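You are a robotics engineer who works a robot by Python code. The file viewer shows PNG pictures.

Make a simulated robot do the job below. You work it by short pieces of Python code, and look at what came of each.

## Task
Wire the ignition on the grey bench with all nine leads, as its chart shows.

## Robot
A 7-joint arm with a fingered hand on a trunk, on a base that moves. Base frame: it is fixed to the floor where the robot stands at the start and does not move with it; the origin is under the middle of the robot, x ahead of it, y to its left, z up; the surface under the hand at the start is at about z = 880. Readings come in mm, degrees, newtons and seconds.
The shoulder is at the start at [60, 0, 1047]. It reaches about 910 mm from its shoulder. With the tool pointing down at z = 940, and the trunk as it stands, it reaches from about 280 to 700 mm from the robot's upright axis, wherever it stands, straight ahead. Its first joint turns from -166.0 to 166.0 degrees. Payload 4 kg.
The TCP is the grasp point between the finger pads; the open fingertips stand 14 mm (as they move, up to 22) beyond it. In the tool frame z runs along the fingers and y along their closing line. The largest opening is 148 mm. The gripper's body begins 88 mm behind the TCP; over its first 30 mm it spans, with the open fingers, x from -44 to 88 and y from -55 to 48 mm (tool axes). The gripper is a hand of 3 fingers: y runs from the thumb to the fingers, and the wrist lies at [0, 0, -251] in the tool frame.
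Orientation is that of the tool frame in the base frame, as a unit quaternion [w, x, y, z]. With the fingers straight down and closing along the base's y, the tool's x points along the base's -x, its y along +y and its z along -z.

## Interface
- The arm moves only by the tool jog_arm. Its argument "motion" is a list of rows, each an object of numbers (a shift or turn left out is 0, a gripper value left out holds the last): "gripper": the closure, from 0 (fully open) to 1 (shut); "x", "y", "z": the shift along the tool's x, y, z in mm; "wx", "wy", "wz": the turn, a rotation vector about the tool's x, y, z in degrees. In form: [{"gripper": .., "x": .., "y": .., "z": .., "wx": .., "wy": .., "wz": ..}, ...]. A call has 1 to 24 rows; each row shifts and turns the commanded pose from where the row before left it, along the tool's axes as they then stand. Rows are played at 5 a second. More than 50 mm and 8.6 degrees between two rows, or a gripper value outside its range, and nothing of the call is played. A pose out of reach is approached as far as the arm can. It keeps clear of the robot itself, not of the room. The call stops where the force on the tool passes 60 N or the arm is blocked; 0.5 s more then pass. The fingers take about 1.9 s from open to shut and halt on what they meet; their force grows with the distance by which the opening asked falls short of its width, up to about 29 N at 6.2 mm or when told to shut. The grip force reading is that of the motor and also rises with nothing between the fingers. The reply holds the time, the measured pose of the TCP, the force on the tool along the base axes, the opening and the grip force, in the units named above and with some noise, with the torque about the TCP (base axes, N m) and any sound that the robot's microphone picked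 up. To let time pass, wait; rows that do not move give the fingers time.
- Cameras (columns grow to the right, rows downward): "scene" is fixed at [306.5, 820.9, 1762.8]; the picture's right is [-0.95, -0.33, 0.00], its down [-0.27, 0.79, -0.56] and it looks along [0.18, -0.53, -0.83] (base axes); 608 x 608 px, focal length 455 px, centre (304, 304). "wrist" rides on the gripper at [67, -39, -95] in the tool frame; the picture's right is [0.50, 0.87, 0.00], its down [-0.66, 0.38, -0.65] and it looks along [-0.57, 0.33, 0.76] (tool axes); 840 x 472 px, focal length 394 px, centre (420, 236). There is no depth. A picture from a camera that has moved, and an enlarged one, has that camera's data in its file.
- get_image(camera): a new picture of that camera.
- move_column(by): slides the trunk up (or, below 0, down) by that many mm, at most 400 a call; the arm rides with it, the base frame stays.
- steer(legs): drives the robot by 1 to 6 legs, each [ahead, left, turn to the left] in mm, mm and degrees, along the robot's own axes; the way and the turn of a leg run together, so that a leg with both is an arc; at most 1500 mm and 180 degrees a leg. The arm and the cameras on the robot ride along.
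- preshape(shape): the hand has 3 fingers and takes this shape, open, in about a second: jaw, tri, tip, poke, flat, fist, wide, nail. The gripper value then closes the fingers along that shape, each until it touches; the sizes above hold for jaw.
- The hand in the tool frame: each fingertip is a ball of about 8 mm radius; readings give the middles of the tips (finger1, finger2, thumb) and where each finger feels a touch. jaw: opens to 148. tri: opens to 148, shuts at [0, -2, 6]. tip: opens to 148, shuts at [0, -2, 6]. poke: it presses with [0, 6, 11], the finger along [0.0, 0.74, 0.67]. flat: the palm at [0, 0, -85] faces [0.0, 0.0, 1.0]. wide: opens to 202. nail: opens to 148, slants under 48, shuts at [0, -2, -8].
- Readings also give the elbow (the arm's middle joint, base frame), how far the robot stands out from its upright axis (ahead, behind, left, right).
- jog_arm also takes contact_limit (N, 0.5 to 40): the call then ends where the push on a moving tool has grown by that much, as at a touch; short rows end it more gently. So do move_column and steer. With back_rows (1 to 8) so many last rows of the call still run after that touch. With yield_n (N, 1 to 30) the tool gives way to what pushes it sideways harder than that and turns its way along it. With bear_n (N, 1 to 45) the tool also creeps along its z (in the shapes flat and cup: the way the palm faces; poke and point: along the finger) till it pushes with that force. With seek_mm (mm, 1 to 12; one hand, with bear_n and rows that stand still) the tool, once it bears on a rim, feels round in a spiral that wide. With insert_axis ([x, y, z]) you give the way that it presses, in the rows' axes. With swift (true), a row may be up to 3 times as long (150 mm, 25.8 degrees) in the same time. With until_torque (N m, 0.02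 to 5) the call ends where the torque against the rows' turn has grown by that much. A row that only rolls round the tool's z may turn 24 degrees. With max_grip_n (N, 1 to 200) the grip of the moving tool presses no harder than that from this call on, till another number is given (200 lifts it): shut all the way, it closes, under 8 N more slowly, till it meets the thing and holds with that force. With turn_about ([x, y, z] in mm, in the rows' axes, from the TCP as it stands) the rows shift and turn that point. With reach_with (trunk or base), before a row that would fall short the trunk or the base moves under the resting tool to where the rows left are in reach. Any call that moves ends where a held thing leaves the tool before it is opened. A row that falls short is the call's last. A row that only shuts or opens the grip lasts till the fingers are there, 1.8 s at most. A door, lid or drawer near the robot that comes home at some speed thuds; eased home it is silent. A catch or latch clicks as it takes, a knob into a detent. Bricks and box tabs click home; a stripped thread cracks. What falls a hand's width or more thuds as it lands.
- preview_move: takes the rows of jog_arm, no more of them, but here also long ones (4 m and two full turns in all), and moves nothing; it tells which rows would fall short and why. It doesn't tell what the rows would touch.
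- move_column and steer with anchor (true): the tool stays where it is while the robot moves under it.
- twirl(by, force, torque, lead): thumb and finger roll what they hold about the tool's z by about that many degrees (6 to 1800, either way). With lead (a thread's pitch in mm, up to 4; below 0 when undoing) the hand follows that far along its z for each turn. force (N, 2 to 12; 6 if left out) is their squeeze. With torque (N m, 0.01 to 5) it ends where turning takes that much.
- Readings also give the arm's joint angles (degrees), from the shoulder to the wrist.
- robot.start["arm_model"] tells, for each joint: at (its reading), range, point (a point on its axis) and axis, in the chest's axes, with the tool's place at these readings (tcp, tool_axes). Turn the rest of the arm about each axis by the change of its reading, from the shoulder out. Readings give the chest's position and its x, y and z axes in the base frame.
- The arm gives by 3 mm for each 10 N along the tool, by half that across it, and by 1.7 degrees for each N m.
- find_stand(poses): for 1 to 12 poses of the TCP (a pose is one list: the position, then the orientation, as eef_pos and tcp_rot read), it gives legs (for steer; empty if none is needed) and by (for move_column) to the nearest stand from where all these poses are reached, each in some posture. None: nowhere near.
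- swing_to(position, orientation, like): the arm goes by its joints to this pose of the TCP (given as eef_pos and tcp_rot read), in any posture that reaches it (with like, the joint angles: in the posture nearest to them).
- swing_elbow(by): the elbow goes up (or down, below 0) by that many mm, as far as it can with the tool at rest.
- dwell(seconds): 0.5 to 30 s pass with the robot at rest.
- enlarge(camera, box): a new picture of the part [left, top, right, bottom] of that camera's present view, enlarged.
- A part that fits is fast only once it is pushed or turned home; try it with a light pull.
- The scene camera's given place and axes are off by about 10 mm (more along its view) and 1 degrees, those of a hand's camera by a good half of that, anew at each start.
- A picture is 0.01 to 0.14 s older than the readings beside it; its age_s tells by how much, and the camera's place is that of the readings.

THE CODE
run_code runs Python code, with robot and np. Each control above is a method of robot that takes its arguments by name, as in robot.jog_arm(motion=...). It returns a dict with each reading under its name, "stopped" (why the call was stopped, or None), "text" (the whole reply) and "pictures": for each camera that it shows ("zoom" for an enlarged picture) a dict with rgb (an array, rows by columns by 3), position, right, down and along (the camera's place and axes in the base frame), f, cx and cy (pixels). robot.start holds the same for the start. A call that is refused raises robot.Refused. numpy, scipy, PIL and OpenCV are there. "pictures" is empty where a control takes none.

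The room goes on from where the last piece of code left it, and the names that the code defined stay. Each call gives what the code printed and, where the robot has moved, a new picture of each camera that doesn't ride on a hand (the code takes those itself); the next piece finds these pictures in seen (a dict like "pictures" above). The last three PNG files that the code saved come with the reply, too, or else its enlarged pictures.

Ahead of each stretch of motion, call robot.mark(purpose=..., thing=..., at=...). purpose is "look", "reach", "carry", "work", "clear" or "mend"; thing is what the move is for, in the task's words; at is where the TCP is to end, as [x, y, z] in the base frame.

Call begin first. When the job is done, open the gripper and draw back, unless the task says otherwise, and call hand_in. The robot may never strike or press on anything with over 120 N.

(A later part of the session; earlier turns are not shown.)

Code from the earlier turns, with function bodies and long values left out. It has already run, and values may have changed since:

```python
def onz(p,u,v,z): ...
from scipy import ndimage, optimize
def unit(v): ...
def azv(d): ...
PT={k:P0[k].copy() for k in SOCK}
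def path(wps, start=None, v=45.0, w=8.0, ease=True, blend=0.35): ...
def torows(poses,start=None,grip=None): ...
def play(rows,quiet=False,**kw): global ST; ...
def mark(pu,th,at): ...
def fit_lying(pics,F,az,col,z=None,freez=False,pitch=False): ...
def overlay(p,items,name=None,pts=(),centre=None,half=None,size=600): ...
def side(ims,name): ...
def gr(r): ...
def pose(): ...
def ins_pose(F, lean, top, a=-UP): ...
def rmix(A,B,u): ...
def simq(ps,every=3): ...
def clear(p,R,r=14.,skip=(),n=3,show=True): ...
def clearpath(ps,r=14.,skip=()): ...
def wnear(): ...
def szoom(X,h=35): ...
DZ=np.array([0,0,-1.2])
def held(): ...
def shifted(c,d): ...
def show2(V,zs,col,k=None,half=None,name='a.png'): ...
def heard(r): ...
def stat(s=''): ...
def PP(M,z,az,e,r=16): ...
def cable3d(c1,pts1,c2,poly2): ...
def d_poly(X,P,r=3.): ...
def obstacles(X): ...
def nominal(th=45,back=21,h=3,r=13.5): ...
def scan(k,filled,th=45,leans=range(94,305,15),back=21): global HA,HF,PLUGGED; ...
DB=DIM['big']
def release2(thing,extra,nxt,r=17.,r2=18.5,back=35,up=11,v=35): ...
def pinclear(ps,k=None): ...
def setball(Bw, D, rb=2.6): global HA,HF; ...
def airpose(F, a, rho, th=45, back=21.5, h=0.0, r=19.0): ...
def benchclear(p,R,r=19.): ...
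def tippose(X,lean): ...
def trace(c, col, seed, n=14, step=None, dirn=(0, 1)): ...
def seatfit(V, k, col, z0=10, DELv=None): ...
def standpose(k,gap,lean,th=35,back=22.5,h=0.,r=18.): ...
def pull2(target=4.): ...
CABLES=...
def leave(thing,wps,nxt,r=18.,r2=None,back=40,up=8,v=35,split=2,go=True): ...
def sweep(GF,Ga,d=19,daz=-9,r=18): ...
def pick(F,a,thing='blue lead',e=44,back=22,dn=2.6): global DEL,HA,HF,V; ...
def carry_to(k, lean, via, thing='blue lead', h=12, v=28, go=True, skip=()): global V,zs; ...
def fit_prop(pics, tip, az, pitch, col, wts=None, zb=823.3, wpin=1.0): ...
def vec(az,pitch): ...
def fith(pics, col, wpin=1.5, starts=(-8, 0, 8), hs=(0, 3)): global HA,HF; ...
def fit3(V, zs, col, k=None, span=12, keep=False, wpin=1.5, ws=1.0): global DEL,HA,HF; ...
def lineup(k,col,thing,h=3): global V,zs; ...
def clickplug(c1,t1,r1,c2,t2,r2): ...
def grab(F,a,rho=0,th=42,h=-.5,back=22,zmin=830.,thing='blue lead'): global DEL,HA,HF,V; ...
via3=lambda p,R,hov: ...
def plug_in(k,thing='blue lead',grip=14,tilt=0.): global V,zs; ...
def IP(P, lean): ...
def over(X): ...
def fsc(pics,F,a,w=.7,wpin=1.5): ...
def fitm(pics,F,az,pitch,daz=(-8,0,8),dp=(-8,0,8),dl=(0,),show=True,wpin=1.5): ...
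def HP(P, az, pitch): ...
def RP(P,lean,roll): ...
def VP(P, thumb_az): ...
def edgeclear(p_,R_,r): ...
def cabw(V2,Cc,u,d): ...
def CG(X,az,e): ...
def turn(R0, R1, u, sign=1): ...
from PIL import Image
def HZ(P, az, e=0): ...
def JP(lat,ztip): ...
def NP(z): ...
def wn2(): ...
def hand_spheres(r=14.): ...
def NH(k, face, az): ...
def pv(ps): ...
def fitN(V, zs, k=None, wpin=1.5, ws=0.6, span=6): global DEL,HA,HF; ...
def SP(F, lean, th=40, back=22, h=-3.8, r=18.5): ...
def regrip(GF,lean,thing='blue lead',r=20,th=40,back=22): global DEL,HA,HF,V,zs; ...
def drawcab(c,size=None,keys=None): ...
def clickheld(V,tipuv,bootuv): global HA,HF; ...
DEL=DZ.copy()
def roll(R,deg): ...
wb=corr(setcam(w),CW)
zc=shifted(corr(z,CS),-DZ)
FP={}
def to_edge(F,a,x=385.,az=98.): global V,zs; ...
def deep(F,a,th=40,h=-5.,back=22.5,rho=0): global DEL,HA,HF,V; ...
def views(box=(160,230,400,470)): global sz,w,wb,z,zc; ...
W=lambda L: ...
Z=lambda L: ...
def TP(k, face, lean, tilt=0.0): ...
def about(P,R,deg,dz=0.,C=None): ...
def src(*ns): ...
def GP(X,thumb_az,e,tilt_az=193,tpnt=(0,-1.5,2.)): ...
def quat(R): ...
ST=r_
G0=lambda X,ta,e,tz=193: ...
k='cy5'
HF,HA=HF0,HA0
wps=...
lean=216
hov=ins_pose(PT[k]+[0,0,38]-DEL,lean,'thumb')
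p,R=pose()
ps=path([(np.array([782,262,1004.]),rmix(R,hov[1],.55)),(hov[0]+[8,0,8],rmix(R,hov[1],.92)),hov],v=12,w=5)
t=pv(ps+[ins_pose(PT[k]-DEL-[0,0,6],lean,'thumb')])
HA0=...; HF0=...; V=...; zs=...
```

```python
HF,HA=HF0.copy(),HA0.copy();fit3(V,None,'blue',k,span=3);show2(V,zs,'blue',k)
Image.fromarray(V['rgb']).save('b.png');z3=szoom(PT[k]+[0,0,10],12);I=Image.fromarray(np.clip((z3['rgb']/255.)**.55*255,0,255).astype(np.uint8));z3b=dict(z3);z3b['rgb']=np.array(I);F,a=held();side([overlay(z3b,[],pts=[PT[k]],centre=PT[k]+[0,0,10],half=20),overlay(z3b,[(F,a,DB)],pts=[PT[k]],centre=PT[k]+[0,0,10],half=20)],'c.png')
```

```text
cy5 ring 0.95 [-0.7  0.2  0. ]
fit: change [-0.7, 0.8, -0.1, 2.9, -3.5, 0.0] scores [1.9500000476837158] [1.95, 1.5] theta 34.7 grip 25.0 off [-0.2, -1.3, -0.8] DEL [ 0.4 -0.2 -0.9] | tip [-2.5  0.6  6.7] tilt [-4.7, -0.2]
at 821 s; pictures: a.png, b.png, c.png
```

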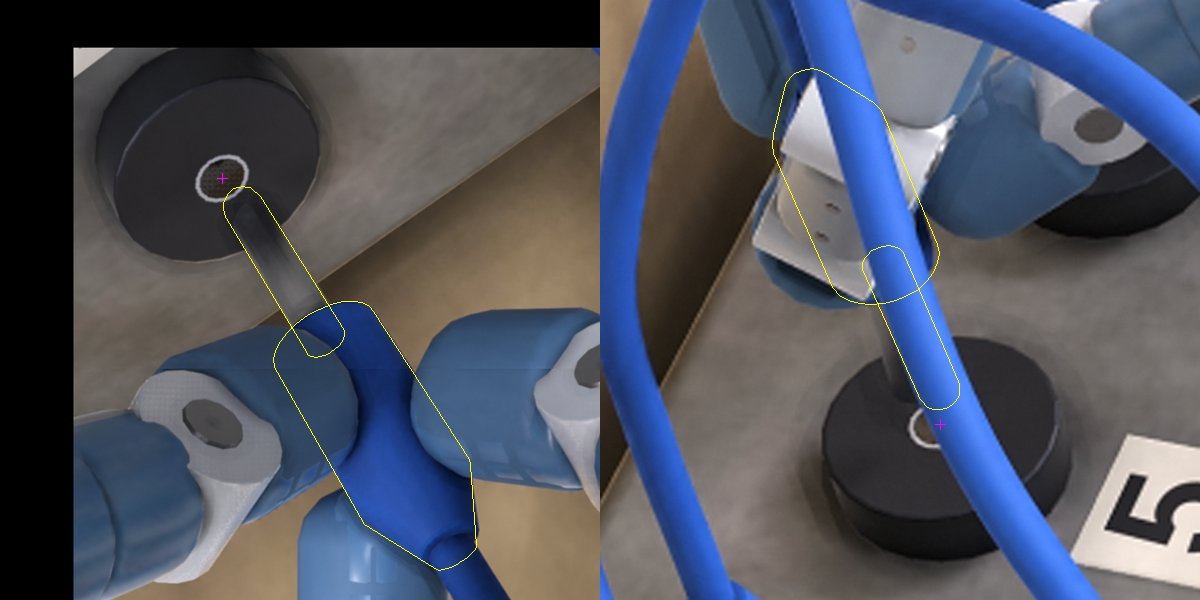

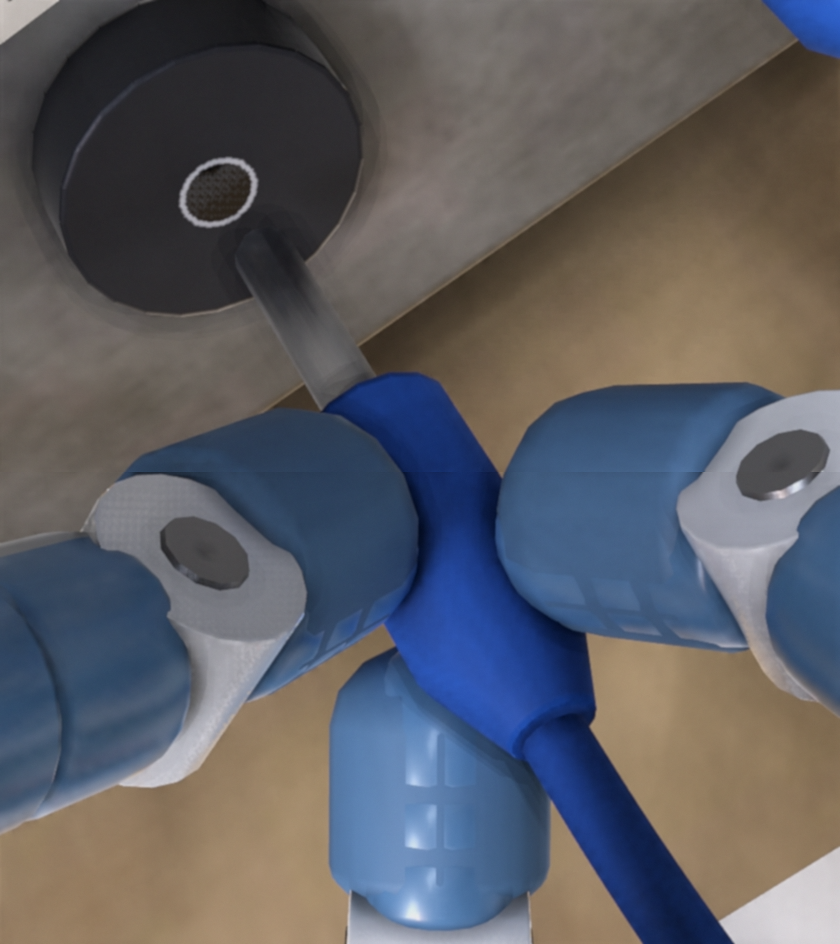

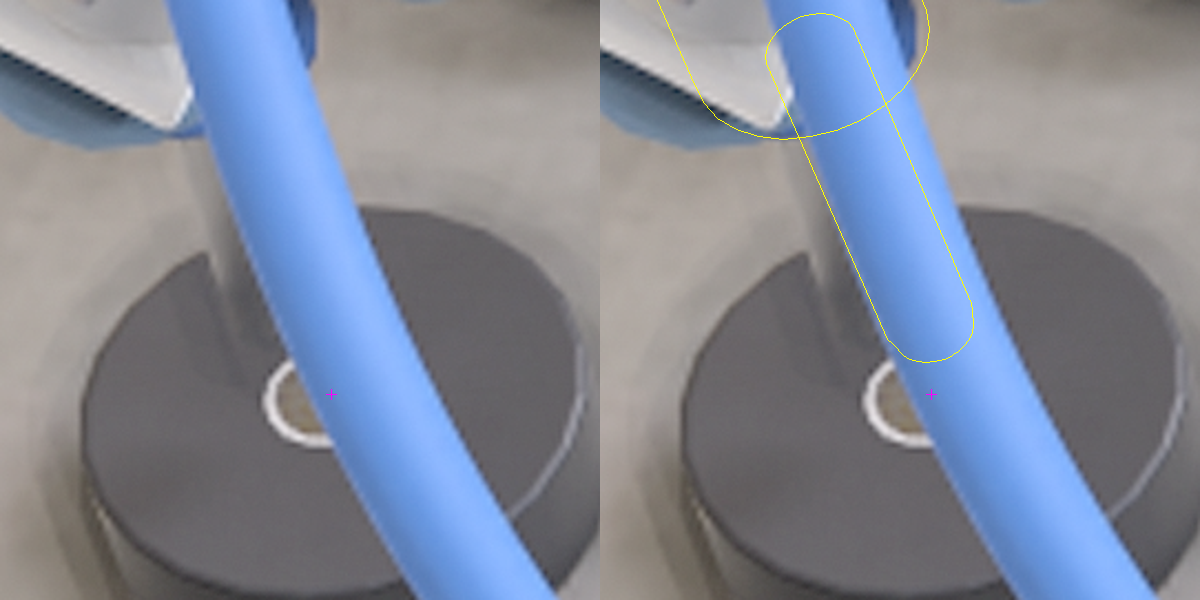

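```python
clickheld(V,np.array([268,258.]),np.array([552,735.]));F,a=held();print(F+a*30-PT[k],np.degrees(a[:2]),DEL)
side([overlay(z3b,[],pts=[PT[k]],centre=PT[k]+[0,0,10],half=20),overlay(z3b,[(F,a,DB)],pts=[PT[k]],centre=PT[k]+[0,0,10],half=20)],'c.png');show2(V,zs,'blue',k)
```

```text
HF [-0.6 -6.3 26.6] HA [-0.004, -0.494, 0.87] theta 29.6 yaw -0.2 grip 25.2 res [0.0, -0.0, 0.1, -0.0, 0.2, 0.2, 0.1]
[3.1 0.9 5.6] [1.4 0.1] [ 0.4 -0.2 -0.9]
at 821 s; pictures: c.png, a.png
```

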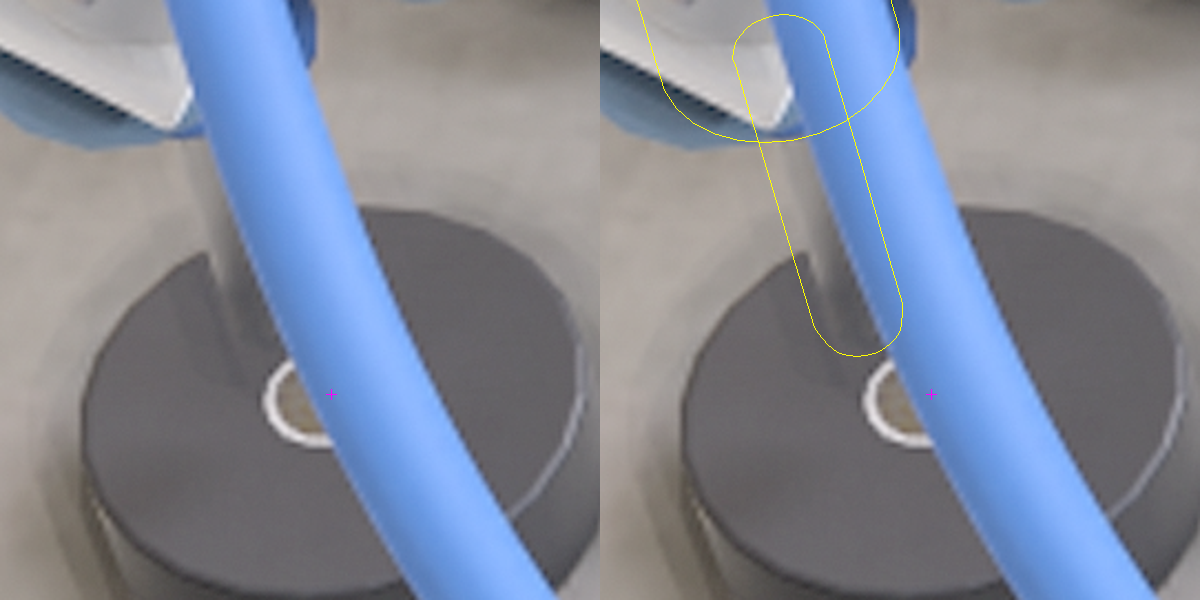

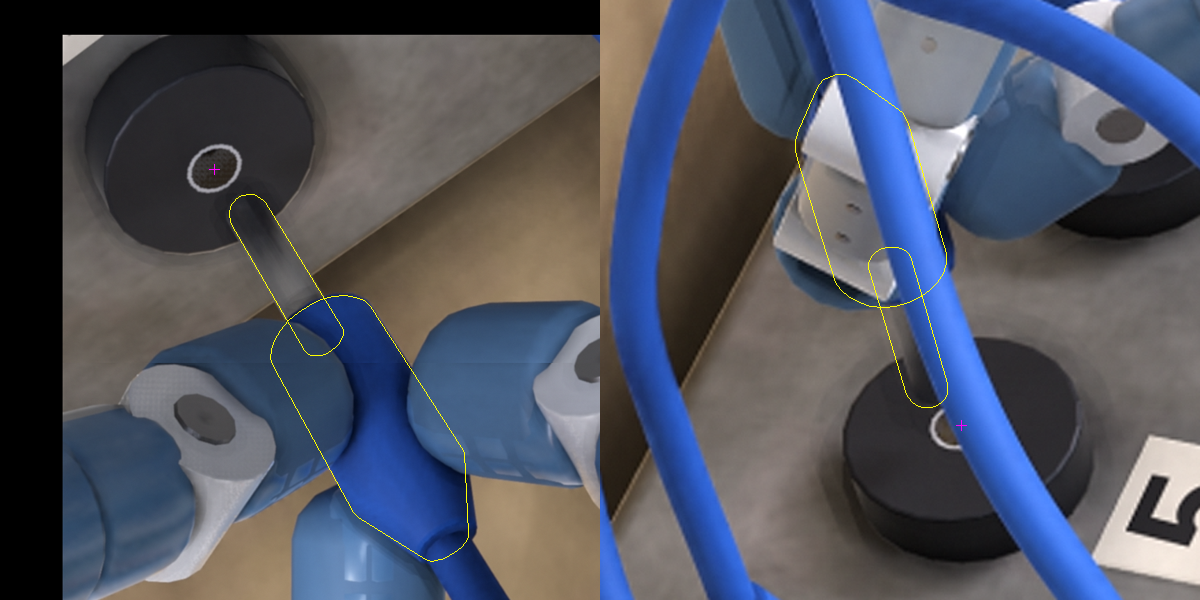

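```python
rd=unit(PT[k]-V['position']);DEL=DEL-rd*1.7;F,a=held();print(F+a*30-PT[k])
ok=plug_in('cy5',tilt=0.);print(ok);views((120,170,320,370))
```

```text
[2.  0.9 6.8]
tip from hole [  0.1  -1.4 -10.1] [-0.1, 0.0, 2.0] 
  down 20.8 F [1.9, 0.7, 11.6] gf 13.9  
  down 21.4 F [0.2, -0.7, 13.5] gf 13.8 heard: snap 
 825.5 [[12.4, 8.6, 3.8], [-12.4, 8.9, 4.4], [-0.2, -9.0, 3.8]] [[6.5, 8.4, 4.0], [-8.2, 8.9, 4.4], [0.1, -2.6, 6.5]] w 15.7 gf 13.8 F [0.2, -0.7, 13.5] Tz [940. 940. 931.]  heard: snap
  pull: up 0.9 F [2.6, 1.5, -3.4] [3.15, 0.59, -2.7]  
True
at 827 s; pictures: scene, a.png, b.png, c.png
```

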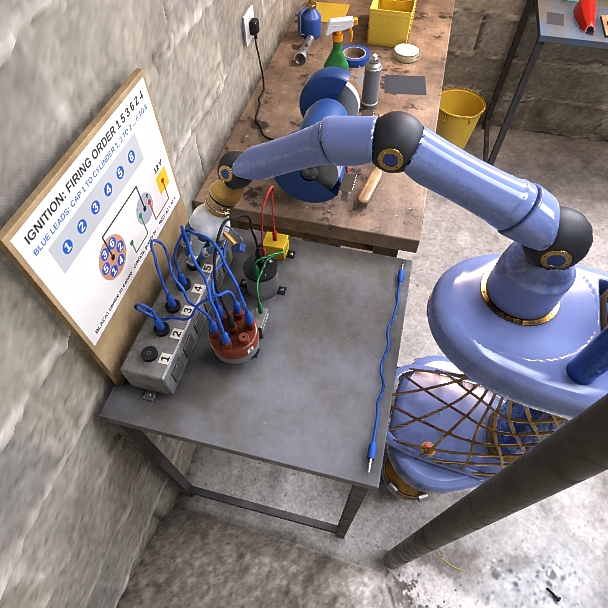

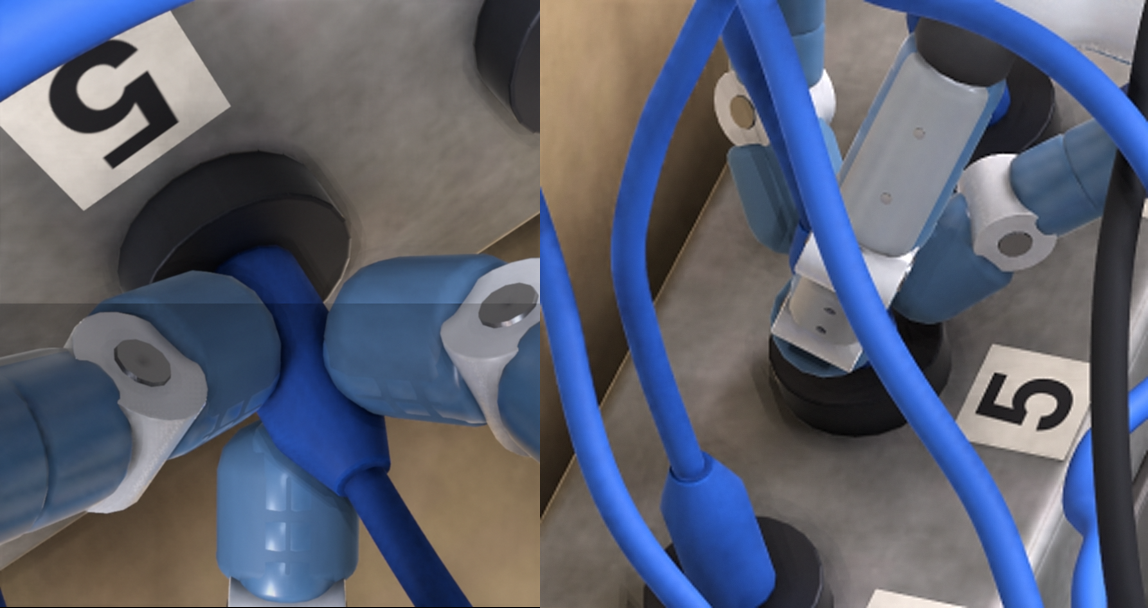

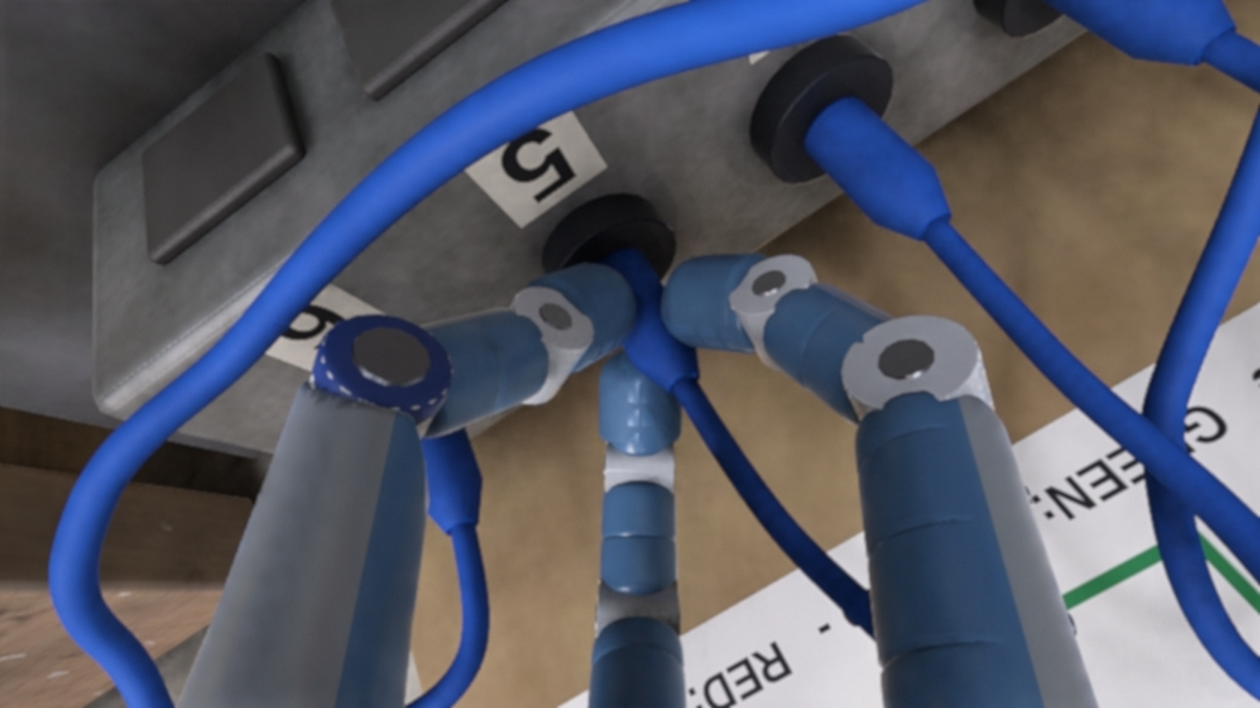

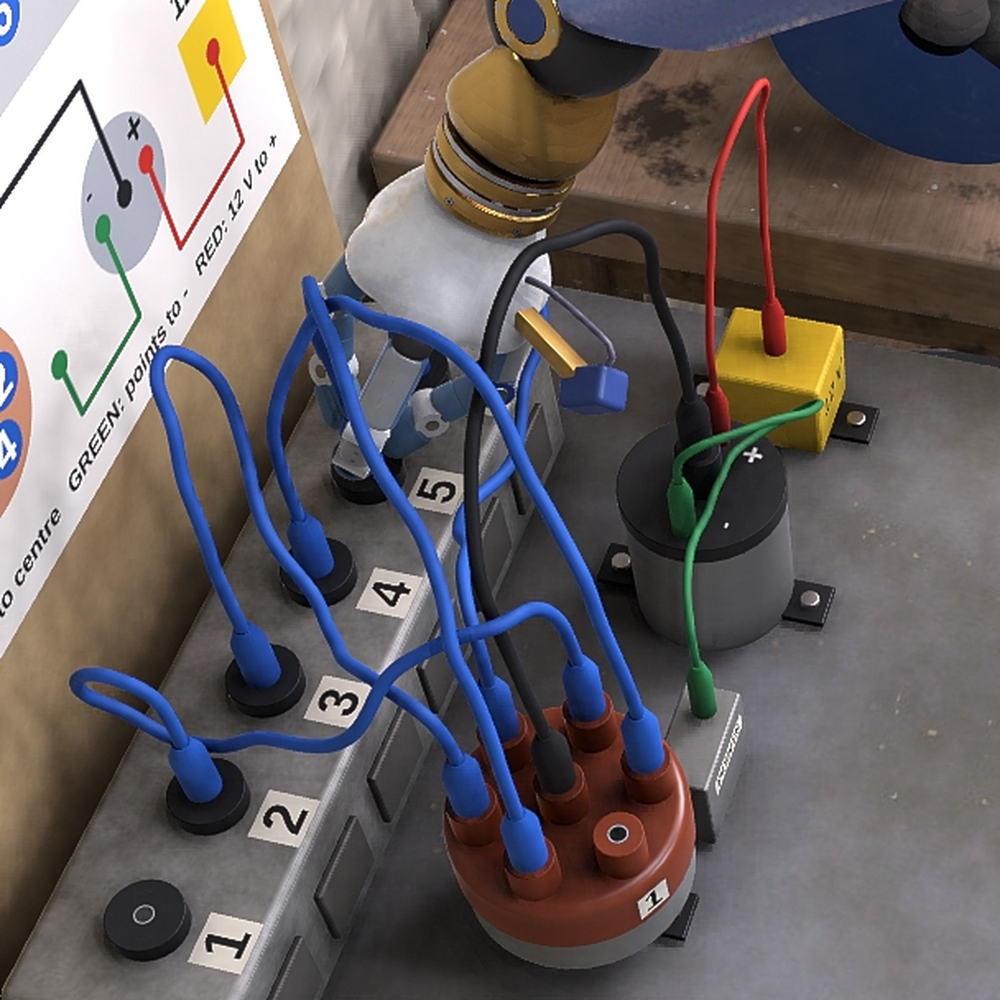

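```python
p,R=pose();r_=play(torows([(p+[0,0,2.],R)])+[dict(),dict()],quiet=True);print('more pull',r_['force'],r_.get('mean force'),(pose()[0]-p).round(1),heard(r_))
L5=[onz(zc,*u,h_) for u,h_ in zip(Z([(522,812),(495,750),(455,670),(440,590),(410,515),(365,440),(335,365),(310,285),(320,330),(345,410)]),(962,1005,1055,1085,1100,1105,1105,1080,1025,970))]
print(np.round(L5).tolist())
CABLES['blue5']=np.round(L5).tolist()[:8]+[[757,290,1045],[767,274,1005],[769,266,955]]
CABLES['blue6']=[[773,203,951],[771,200,973],[774,168,974],[760,146,973],[741,143,947],[713,177,943],[709,194,941],[691,257,946],[691,305,960],[670,345,975],[652,375,980],[644,388,961]]
p,R=pose();GF,Ga=FP[5];az=np.degrees(np.arctan2(Ga[1],Ga[0]));gh=PP(GF-Ga*22+[2,0,0],850,az,52,18)
ps0=[(p+[0,0,-.5],R),(p+[0,0,-.5],R),(p+azv(216)*3+[0,0,2],R),(p+azv(216)*9+[0,0,9],R)]
wps=[(p+azv(228)*21+[0,0,27],R),G0([775,232,1000],238,66,205),G0([780,232,1040],250,67,200),G0([765,238,1100],252,67,200),G0([715,250,1160],250,68,197),G0([615,258,1175],230,80,200),G0([490,305,1120],180,82,240),G0([350,450,985],122,62,270),(gh[0]+[4,-4,40],gh[1]),gh]
ps=path(wps,start=ps0[-1],v=30,w=7.5);clearpath(ps0+ps,18,skip=('plug cy5','tcy5'));print(pv(ps0+ps[:18]),len(ps));simq(ps[-12:],3)
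for q_ in (ps0+ps)[2:16]: clear(*q_,18,skip=('plug cy5','tcy5'),n=2)
```

```text
more pull [2.3, 0.8, -5.6] [3.19, 0.48, -5.36] [-0.7  0.5 -0.6] 
[[604.0, 441.0, 962.0], [609.0, 440.0, 1005.0], [617.0, 439.0, 1055.0], [624.0, 425.0, 1085.0], [642.0, 406.0, 1100.0], [670.0, 383.0, 1105.0], [697.0, 353.0, 1105.0], [741.0, 298.0, 1080.0], [761.0, 278.0, 1025.0], [763.0, 276.0, 970.0]]
clearance [-4, -4, -5, 0, 7, -6, -11, -2, 6, 13, 21, 25, 35, 51, 50, 40, 31, 32, 37, 38, 45, 53, 68, 85, 102, 107, 111, 117, 123, 132, 142, 154, 167, 181, 188, 199, 213, 231, 230, 227, 225]
[(-10.8, 'cable black', 'cam'), (6.5, 'cable blue5', 'f1-tip'), (21.1, 'cable blue6', 'thumb-tip')]
every row is in reach 37
[ 414.1  383.7 1046.8] [-25.  15.  -5. 115.  25.  48.  32.] 0.0 elbow [ 159.3  219.3 1463.5] wrist [ 417.3  306.4 1285.6] cam [ 414.3  428.2 1161. ]
[362.7 436.7 997.2] [-26.  16.  -0. 127.  45.  34.  38.] 0.0 elbow [ 165.3  229.6 1459.6] wrist [ 366.   327.  1222.9] cam [ 389.8  461.  1114.3]
[310.9 487.6 945.9] [-25.  24.  10. 134.  78.  24.  29.] 0.0 elbow [ 198.2  248.6 1441. ] wrist [ 318.9  353.2 1157.8] cam [ 363.   488.3 1056.9]
[264.2 532.6 889.5] [-34.  35.   8. 137. 121.  29.   8.] 0.0 elbow [ 230.5  303.6 1400.7] wrist [ 275.1  378.5 1087.4] cam [333.  509.6 988.4]
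[261.2 535.6 860.3] [-37.  41.   6. 135. 127.  33.   1.] 0.0 elbow [ 243.4  326.3 1377.3] wrist [ 272.   381.4 1058.1] cam [330.  512.6 959.1]
[(-4.7, 'cable blue6', 'thumb-mid'), (11.0, 'cable blue5', 'f2-tip')]
[(-0.3, 'cable blue6', 'thumb-mid'), (8.5, 'cable blue5', 'f2-tip')]
[(7.4, 'cable black', 'cam'), (8.5, 'cable blue6', 'thumb-mid')]
[(-5.7, 'cable black', 'cam'), (8.7, 'cable blue5', 'f1-tip')]
[(-10.8, 'cable black', 'cam'), (6.5, 'cable blue5', 'f1-tip')]
[(-1.7, 'cable black', 'cam'), (5.6, 'cable blue5', 'f1-tip')]
[(6.5, 'cable blue5', 'f1-tip'), (10.8, 'cable black', 'cam')]
[(13.4, 'cable blue5', 'f1-tip'), (23.2, 'cable black', 'cam')]
[(20.7, 'cable blue5', 'f1-mid'), (35.9, 'cable black', 'cam')]
[(24.6, 'cable blue5', 'f1-tip'), (40.0, 'cable blue4', 'f1-mid')]
[(35.0, 'cable blue5', 'f1-tip'), (44.3, 'cable blue4', 'f1-tip')]
[(50.9, 'cable black', 'f1-mid'), (51.0, 'cable blue5', 'f1-tip')]
[(49.7, 'cable black', 'f1-mid'), (63.7, 'cable blue4', 'f1-tip')]
[(40.3, 'cable black', 'f1-tip'), (70.1, 'cable blue4', 'f1-tip')]
at 828 s; pictures: scene
```

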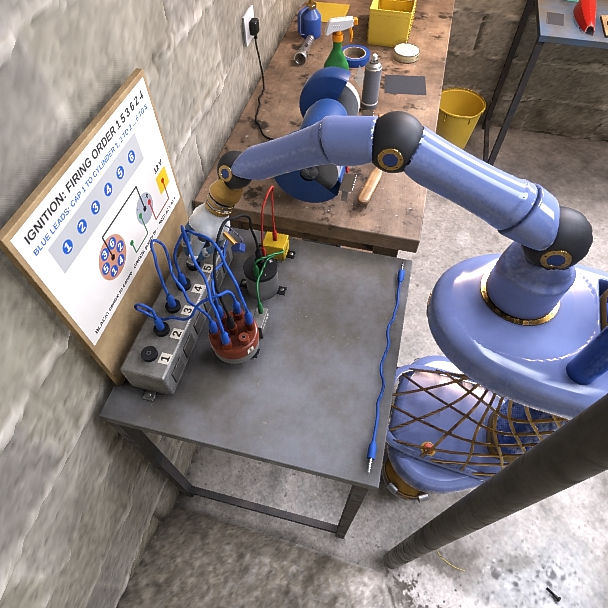

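```python
tail=[G0([780,232,1045],250,67,200),G0([765,238,1100],252,67,200)]
def mk(x): return [G0([x[0],x[1],x[2]],x[3],x[4],x[5]),G0([x[6],x[7],1003],x[8],x[9],203)]
def sc(x):
    ps=path(mk(x)+tail[:1],start=ps0[-1],v=12,w=4,ease=False)
    c=np.array([clear(*q_,18,skip=('plug cy5','tcy5'),show=False) for q_ in ps]);wr=max(np.linalg.norm(q_[0]-251*q_[1][:,2]-[49,172,1146]) for q_ in ps)
    return -np.minimum(c[1:],9).mean()-min(c[1:].min(),9)+max(wr-658,0)
x0=np.array([757,240,970,218,65,212,778,230,238,68.]);s=optimize.minimize(sc,x0,method='Nelder-Mead',options=dict(initial_simplex=np.r_[[x0],x0+np.diag([5,-5,5,6,3,-6,5,-5,6,2])],maxfev=260));print(s.x.round(),s.fun)
wps=mk(s.x)+tail+[G0([715,250,1160],250,68,197),G0([615,258,1175],230,80,200),G0([490,305,1120],180,82,240),G0([350,450,985],122,62,270),(gh[0]+[4,-4,40],gh[1]),gh]
psA=path(wps[:4],start=ps0[-1],v=20,w=6);clearpath(ps0+psA,18,skip=('plug cy5','tcy5'));print(pv(ps0+psA))
for q_ in psA[:8]: clear(*q_,18,skip=('plug cy5','tcy5'),n=2)
```

```text
[757. 226. 951. 216.  73. 219. 772. 222. 218.  72.] -11.41875
clearance [-4, -4, -5, 0, 2, 6, 6, 5, 6, 5, 5, 9, 14, 16, 19, 21, 24, 27, 29]
[(-4.7, 'cable blue6', 'thumb-mid'), (11.0, 'cable blue5', 'f2-tip'), (15.2, 'block', 'thumb-tip')]
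every row is in reach
[(2.5, 'cable blue6', 'thumb-mid'), (6.6, 'cable blue5', 'f1-tip')]
[(6.0, 'cable blue5', 'f1-tip'), (7.3, 'cable black', 'cam')]
[(5.5, 'cable blue5', 'f1-tip'), (5.6, 'cable blue6', 'f2-tip')]
[(4.8, 'cable blue5', 'f1-tip'), (6.3, 'cable black', 'cam')]
[(5.8, 'cable blue5', 'f1-tip'), (6.0, 'cable black', 'cam')]
[(5.0, 'cable black', 'cam'), (8.3, 'cable blue5', 'f1-tip')]
[(5.3, 'cable black', 'cam'), (9.9, 'cable blue5', 'f1-tip')]
[(8.7, 'cable black', 'cam'), (11.7, 'cable blue5', 'f1-tip')]
at 828 s; pictures: scene
```

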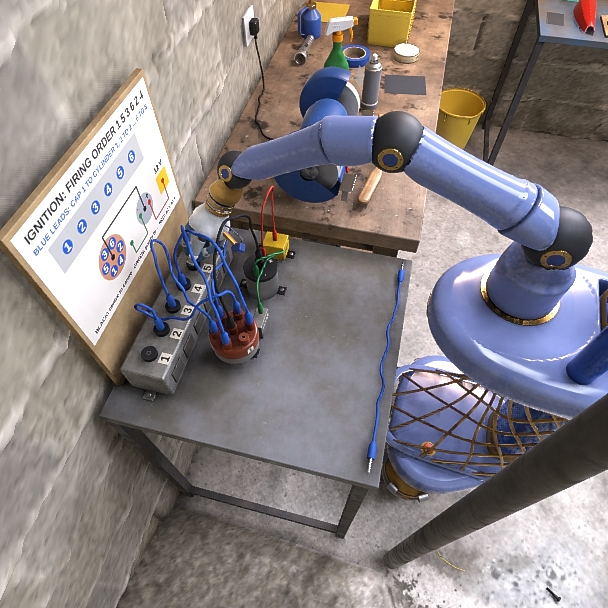

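```python
x=np.array([758,231,962,216,73,217,774,223,220,72.])
psA=path(mk(x)+tail,start=ps0[-1],v=20,w=6);clearpath(ps0+psA,18,skip=('plug cy5','tcy5'))
cab=tuple('cable '+c_ for c_ in CABLES);clearpath(psA,18,skip=('plug cy5','tcy5')+cab);t=pv(ps0+psA);print(t)
if 'every row' in t and min(clear(*q_,18,skip=('plug cy5','tcy5'),show=False) for q_ in psA)>1.5:
    mark('clear','blue lead',psA[-1][0]);r_=play(torows(ps0+psA,grip=gr(17.5)),quiet=True);stat('left');print(pose()[0])
    views((120,170,320,370))
```

```text
clearance [-4, -4, -5, 0, 5, 5, 3, 2, 4, 6, 7, 11, 14, 16, 19, 22, 24, 27, 29]
[(-4.7, 'cable blue6', 'thumb-mid'), (11.0, 'cable blue5', 'f2-tip'), (15.2, 'block', 'thumb-tip')]
clearance [20, 15, 14, 20, 29, 39, 43, 42, 42, 41, 43, 47, 52, 55, 56]
[(13.7, 'plug cy6', 'f2-tip'), (35.4, 'tcy6', 'thumb-tip'), (42.8, 'block', 'thumb-tip')]
every row is in reach
left 832.7 [[15.0, 8.7, 6.0], [-14.9, 8.8, 5.2], [-0.2, -17.6, 6.7]] [None, None, None] w 18.9 gf 0.0 F [-0.2, -0.3, -0.1] Tz [1097.3 1107.7 1095.3]  
[ 763.9  236.9 1105.6]
at 833 s; pictures: scene, b.png, c.png
```

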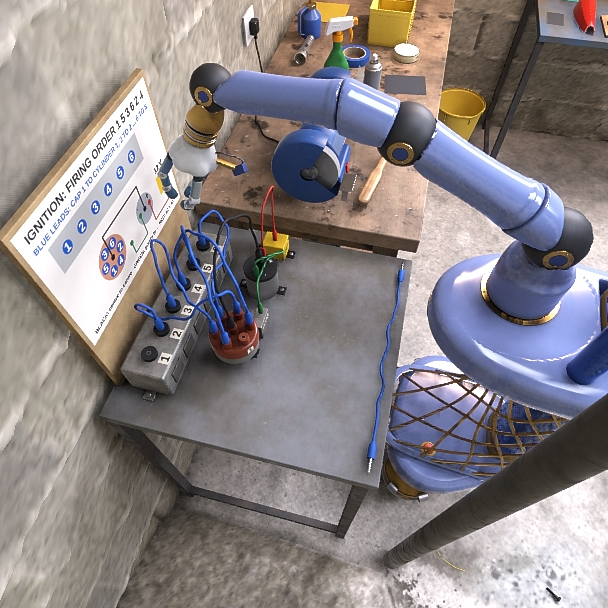

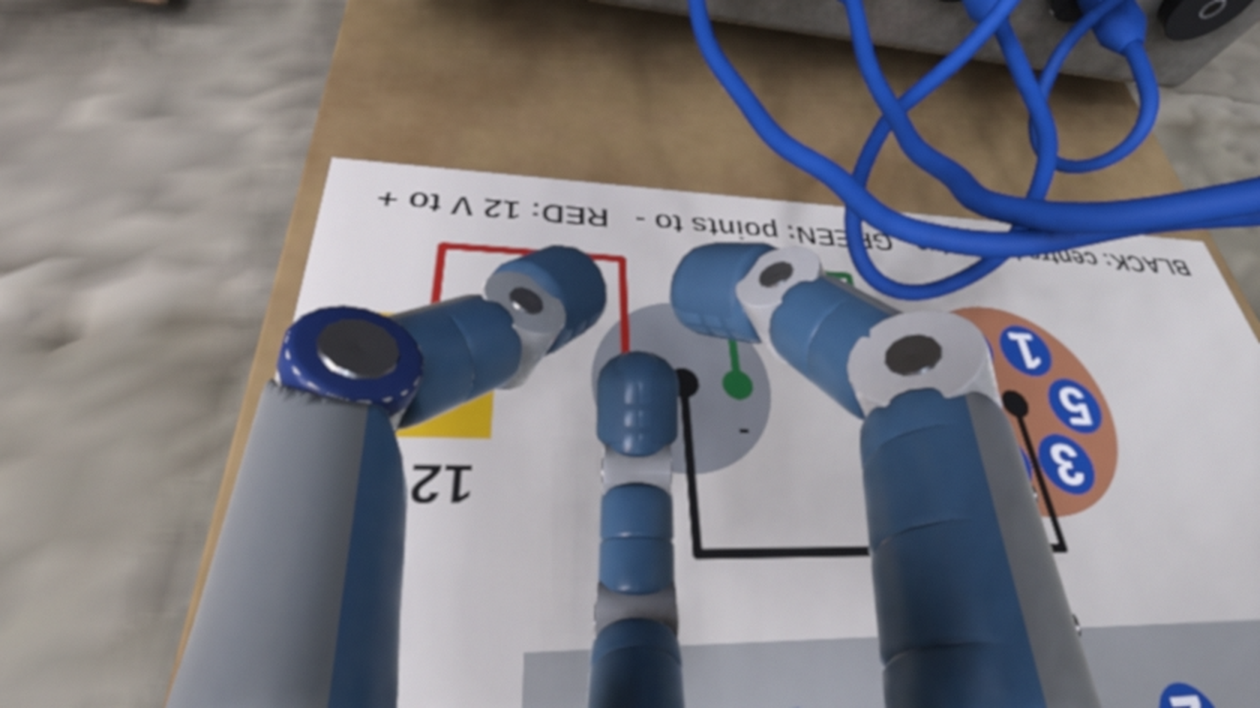

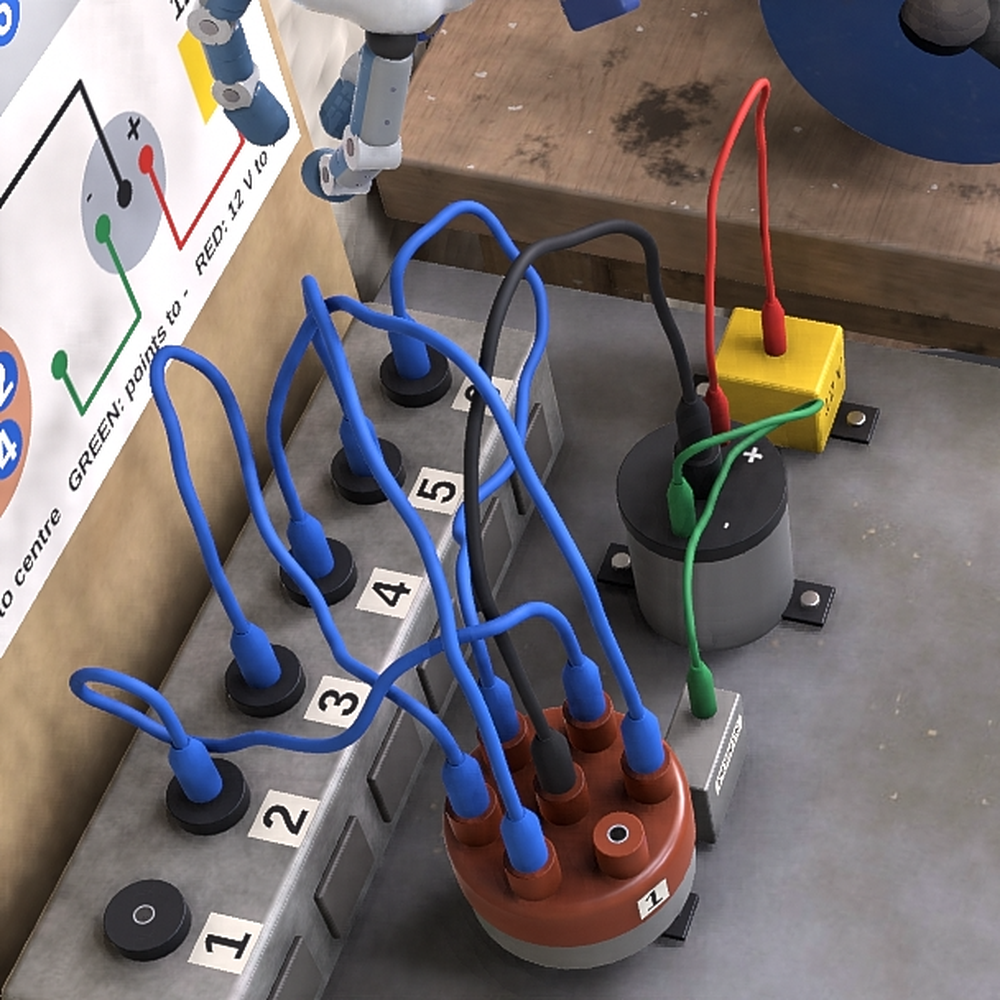

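```python
gh=PP(GF-Ga*21+[1,0,0],849,az,47,18.5)
wps=[G0([712,248,1162],250,68,197),G0([615,258,1178],230,80,200),G0([490,305,1120],180,82,240),G0([350,460,985],120,60,270),(gh[0]+[4,0,40],gh[1]),gh]
ps=path(wps,v=34,w=7.5);clearpath(ps,18);simq(ps,4);t=pv(ps[::2]+[gh,PP(GF-Ga*21,830,az,44,18.5)]);print(t)
if 'every row' in t:
    mark('reach','blue lead (for cap 1 to cylinder 1)',gh[0]);r_=play(torows(ps,grip=gr(18.5)),quiet=True);stat('hover');print(ST['joint angles'],pose()[0],gh[0])
    V=wnear();F,a=fit_lying([V],GF,az,'blue',z=828.3);overlay(V,[(F,a,DB)],centre=F,half=50).save('a.png')
```

```text
clearance [41, 51, 46, 38, 32, 39, 40, 42, 49, 60, 76, 93, 105, 108, 114, 119, 127, 136, 147, 160, 175, 184, 195, 209, 227, 228, 223, 221]
[(32.2, 'cable black', 'f1-tip'), (81.0, 'cable blue4', 'f1-tip'), (106.1, 'cable blue5', 'f1-tip')]
[ 752.6  239.3 1117.8] [ -5.  52.  -6.  41.  12.  65. -74.] 0.0 elbow [ 334.5  194.6 1328.2] wrist [ 659.   205.7 1348.3] cam [ 647.9  210.2 1174.5]
[ 648.3  254.6 1172.5] [-13.  35. -11.  60.   9.  72. -55.] 0.0 elbow [ 265.3  214.5 1404.7] wrist [ 589.7  237.4 1416. ] cam [ 550.8  251.5 1246.8]
[ 563.6  277.3 1154.1] [-21.  24. -16.  79.  10.  70. -25.] 0.0 elbow [ 212.3  224.8 1439.7] wrist [ 533.8  258.7 1402.7] cam [ 485.6  309.5 1243.2]
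[ 492.   311.3 1116.1] [-29.  17. -19.  97.  14.  62.   5.] 0.0 elbow [ 170.7  226.2 1459.1] wrist [ 477.7  277.5 1364.4] cam [ 446.6  364.6 1216.8]
[ 423.6  378.5 1056. ] [-34.  16. -17. 113.  28.  51.  27.] 0.0 elbow [ 157.4  232.4 1462.9] wrist [ 427.   303.7 1295.5] cam [ 419.9  424.  1169.8]
[355.3 453.1 990. ] [-36.  18.  -9. 128.  58.  35.  32.] 0.0 elbow [ 164.9  248.1 1456.8] wrist [ 359.   331.5 1209.5] cam [ 387.9  469.4 1107. ]
[279.7 522.2 915.1] [-38.  32.  -0. 137. 110.  36.  11.] 0.0 elbow [ 212.4  299.9 1415.4] wrist [ 291.8  359.3 1105.7] cam [ 344.7  499.3 1016.5]
[260.2 535.9 859.7] [-42.  44.  -1. 136. 127.  44.   1.] 0.0 elbow [ 241.9  344.3 1366.4] wrist [ 272.2  365.1 1043.3] cam [329.6 504.4 955.8]
every row is in reach
hover 839.0 [[15.7, 8.8, 6.4], [-16.2, 9.2, 5.5], [0.2, -19.8, 6.1]] [None, None, None] w 22.1 gf 0.1 F [0.4, 0.1, 0.4] Tz [848.5 849.  868.2]  
[-40.4, 43.7, 0.6, 136.0, 126.3, 42.4, 0.2] [260.8 536.6 859.2] [260.2 535.9 859.7]
blue face [259.9 553.1 828.3] az 93.9 pitch 0.0 score 0.59
at 839 s; pictures: scene, a.png
```

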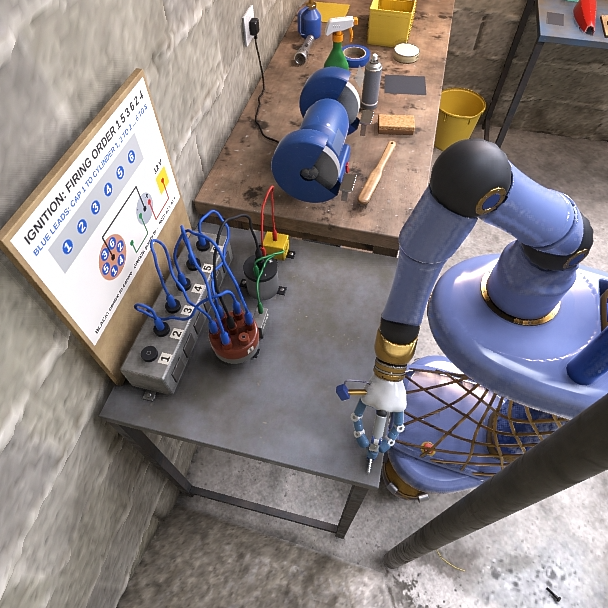

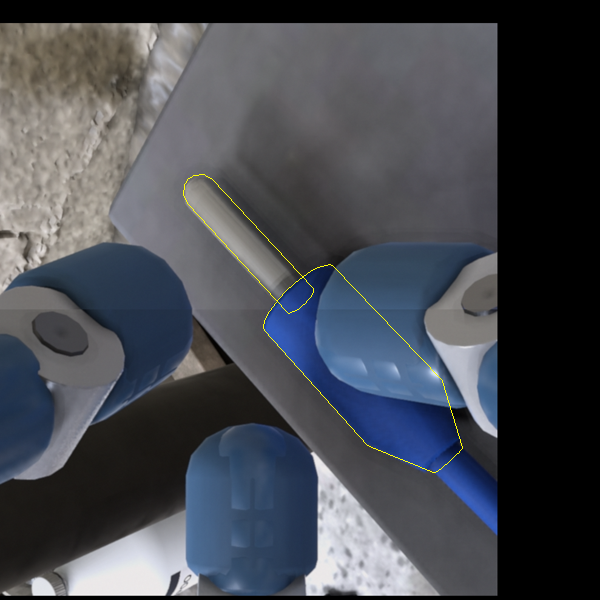

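```python
F,a=to_edge(F-a*.4,a,x=320.)
for th in(40,44,48):
    g=airpose(F,a,0,th=th,h=-4.5,back=22.,r=18.5);print(th,edgeclear(*g,19.5))
```

```text
in 840.5 [[15.7, 8.8, 6.4], [-16.2, 9.2, 5.5], [0.2, -19.8, 6.1]] [None, [-8.6, 8.7, 6.3], None] w 22.1 gf 0.1 F [-0.3, 1.0, 0.1] Tz [829.7 830.1 850.5]  
shut 841.7 [[12.9, 4.9, 4.7], [-13.3, 4.3, 5.2], [-0.3, -10.0, 3.0]] [[8.2, 4.9, 4.2], [-6.7, 5.1, 4.3], [-0.4, -6.0, 8.0]] w 16.9 gf 6.9 F [-0.6, -0.2, 0.7] Tz [833.7 833.8 845.6]  
out 843.9 [[13.8, 5.1, 5.0], [-12.5, 4.1, 4.5], [-0.3, -10.0, 3.0]] [[7.5, 4.5, 5.3], [-6.7, 4.7, 5.0], [0.3, -5.4, 8.0]] w 17.2 gf 7.2 F [0.5, 0.8, -0.3] Tz [828.1 829.  838.6]  
open 845.6 [[17.1, 8.7, 6.3], [-17.2, 10.5, 6.0], [-0.1, -19.7, 5.4]] [None, None, None] w 22.2 gf 0.0 F [0.4, -0.2, -0.4] Tz [824.6 823.7 842. ]  
face [321.9 663.8 809.7] az 65.9 pitch -7.2 tip [334.  690.9 806. ] [0.92, 0.78, 0.7, 0.7, 0.7]
56.01731257959346
40 (-10.3, 'f1-mid')
44 (-9.7, 'f1-mid')
48 (-8.5, 'f1-mid')
at 846 s; pictures: scene, a.png
```

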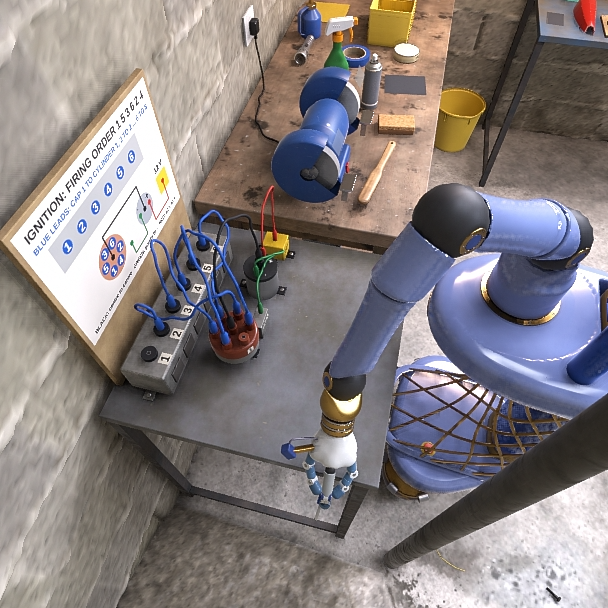

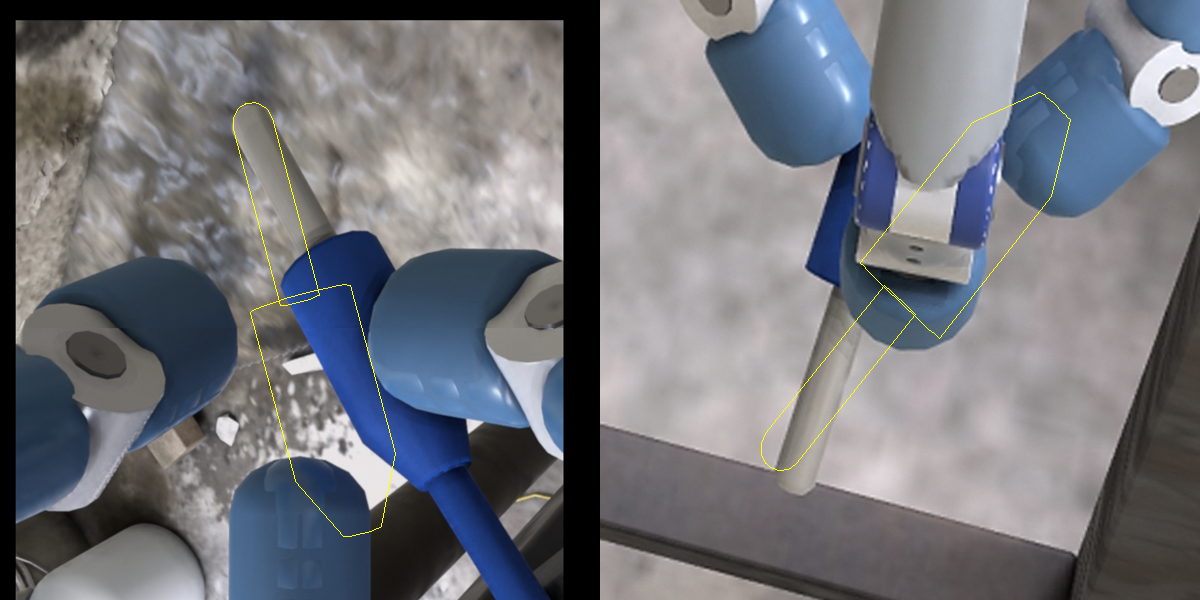

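```python
F,a=fitm([V,shifted(zs,-DZ)],np.array([328.5,664.5,806.]),89,-17,daz=(-4,0,4),dp=(-6,0,6));print(over(F))
for th in(40,44,48):
    g=airpose(F,a,0,th=th,h=-4.5,back=22.,r=18.5);print(th,edgeclear(*g,19.5))
```

```text
face [328.6 664.1 808.7] az 87.3 pitch -15.4 tip [329.9 693.  800.7] [2.01, 2.01, 2.01, 2.01, 2.01]
55.8970696340731
40 (-1.3, 'f1-mid')
44 (0.4, 'f1-mid')
48 (1.9, 'f1-mid')
at 846 s; pictures: a.png
```

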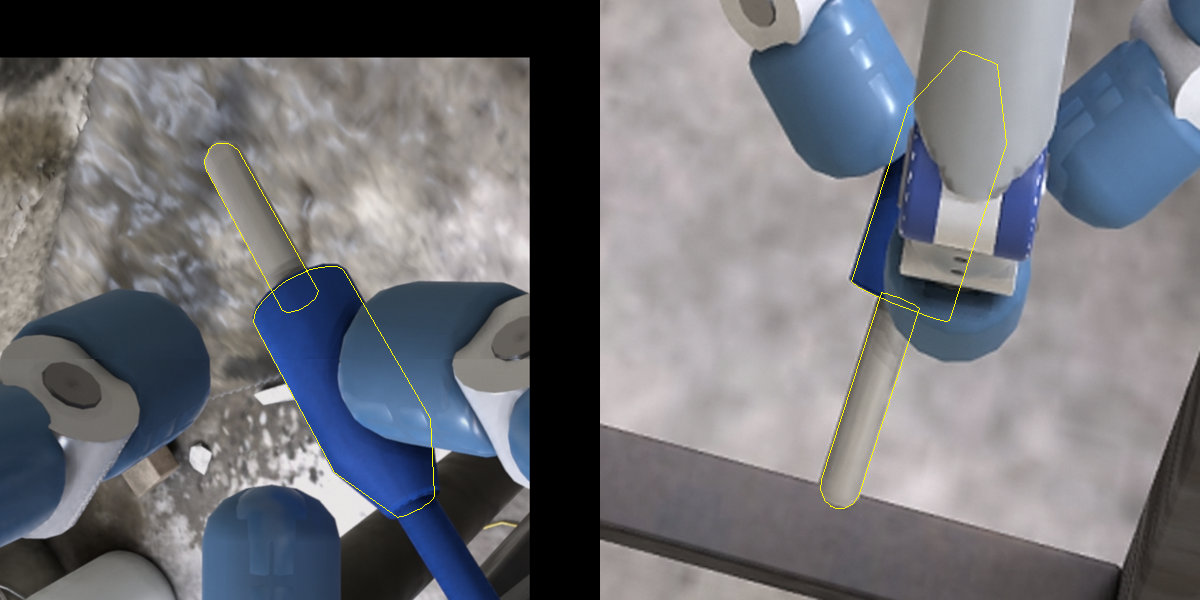

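```python
h_=deep(F,a,th=46,h=-4.5,back=22.)
k='cap1';HF0,HA0=HF.copy(),HA.copy()
for th_ in(42,32):
    HA=np.array([0.04,-np.sin(np.radians(th_)),np.cos(np.radians(th_))]);HF=HF0-HA0*21.5+HA*21.5
    for lean in(135,145,154,164,174,184):
        g=ins_pose(PT[k]-DEL,lean,'thumb');print(th_,lean,np.linalg.norm(g[0]-251*g[1][:,2]-[49,172,1146]).round(),end=' ');clear(*g,r=14,n=3,skip=('t'+k,'cap'))
HF,HA=HF0,HA0
s_=robot.get_image(camera='scene')['pictures']['scene'];Image.fromarray(s_['rgb'][200:540,260:460]).resize((700,1190),Image.LANCZOS).save('c.png')
```

```text
in 847.1 [[17.1, 8.7, 6.3], [-17.2, 10.5, 6.0], [-0.1, -19.7, 5.4]] [None, None, None] w 23.0 gf 0.1 F [-0.2, -0.7, 0.2] Tz [810.  809.4 824.5]  
shut 848.2 [[12.5, 6.4, 5.4], [-13.1, 5.9, 4.8], [0.7, -12.8, 4.0]] [[6.7, 6.8, 4.8], [-7.8, 6.4, 4.8], [-0.4, -7.8, 7.9]] w 17.5 gf 9.7 F [0.1, -1.9, 0.9] Tz [811.4 812.2 821.9]  
held: h -1.9 side 0.2 theta 46.0 yaw 4.6 grip 19.2 scores [1.87, 1.88, 1.87, 1.86, 1.88, 1.87]
42 135 548.0 [(-2.2, 'cable blue5', 'f1-tip'), (-0.8, 'plug cap5', 'f1-tip'), (10.9, 'plug cap4', 'f2-tip')]
42 145 518.0 [(2.0, 'cable blue5', 'f1-tip'), (2.6, 'plug cap5', 'f1-tip'), (7.9, 'plug cap4', 'f2-tip')]
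42 154 492.0 [(5.5, 'plug cap4', 'f2-tip'), (5.9, 'plug cap5', 'f1-tip'), (6.0, 'cable blue4', 'f2-tip')]
42 164 466.0 [(1.6, 'plug cap4', 'f2-tip'), (2.2, 'cable blue4', 'f2-tip'), (9.3, 'plug cap5', 'f1-tip')]
42 174 443.0 [(-1.2, 'plug cap4', 'f2-tip'), (-0.5, 'cable blue4', 'f2-mid'), (12.6, 'plug cap5', 'f1-tip')]
42 184 425.0 [(-4.2, 'cable blue4', 'f2-mid'), (-2.2, 'plug cap4', 'f2-mid'), (14.4, 'plug capc', 'f2-tip')]
32 135 551.0 [(-3.7, 'cable blue5', 'f1-mid'), (-2.1, 'plug cap5', 'f1-tip'), (9.5, 'plug cap4', 'f2-tip')]
32 145 527.0 [(0.2, 'cable blue5', 'f1-tip'), (1.3, 'plug cap5', 'f1-tip'), (6.5, 'plug cap4', 'f2-tip')]
32 154 507.0 [(2.8, 'plug cap4', 'f2-tip'), (3.4, 'cable blue4', 'f2-tip'), (4.2, 'plug cap5', 'f1-tip')]
32 164 486.0 [(-0.5, 'plug cap4', 'f2-tip'), (0.2, 'cable blue4', 'f2-tip'), (8.3, 'plug cap5', 'f1-tip')]
32 174 469.0 [(-3.4, 'cable blue4', 'f2-mid'), (-2.2, 'plug cap4', 'f2-tip'), (12.0, 'plug cap5', 'f1-tip')]
32 184 455.0 [(-7.7, 'cable blue4', 'f2-mid'), (-1.8, 'plug cap4', 'f2-mid'), (13.0, 'plug capc', 'f2-tip')]
at 851 s; pictures: scene, a.png, c.png
```

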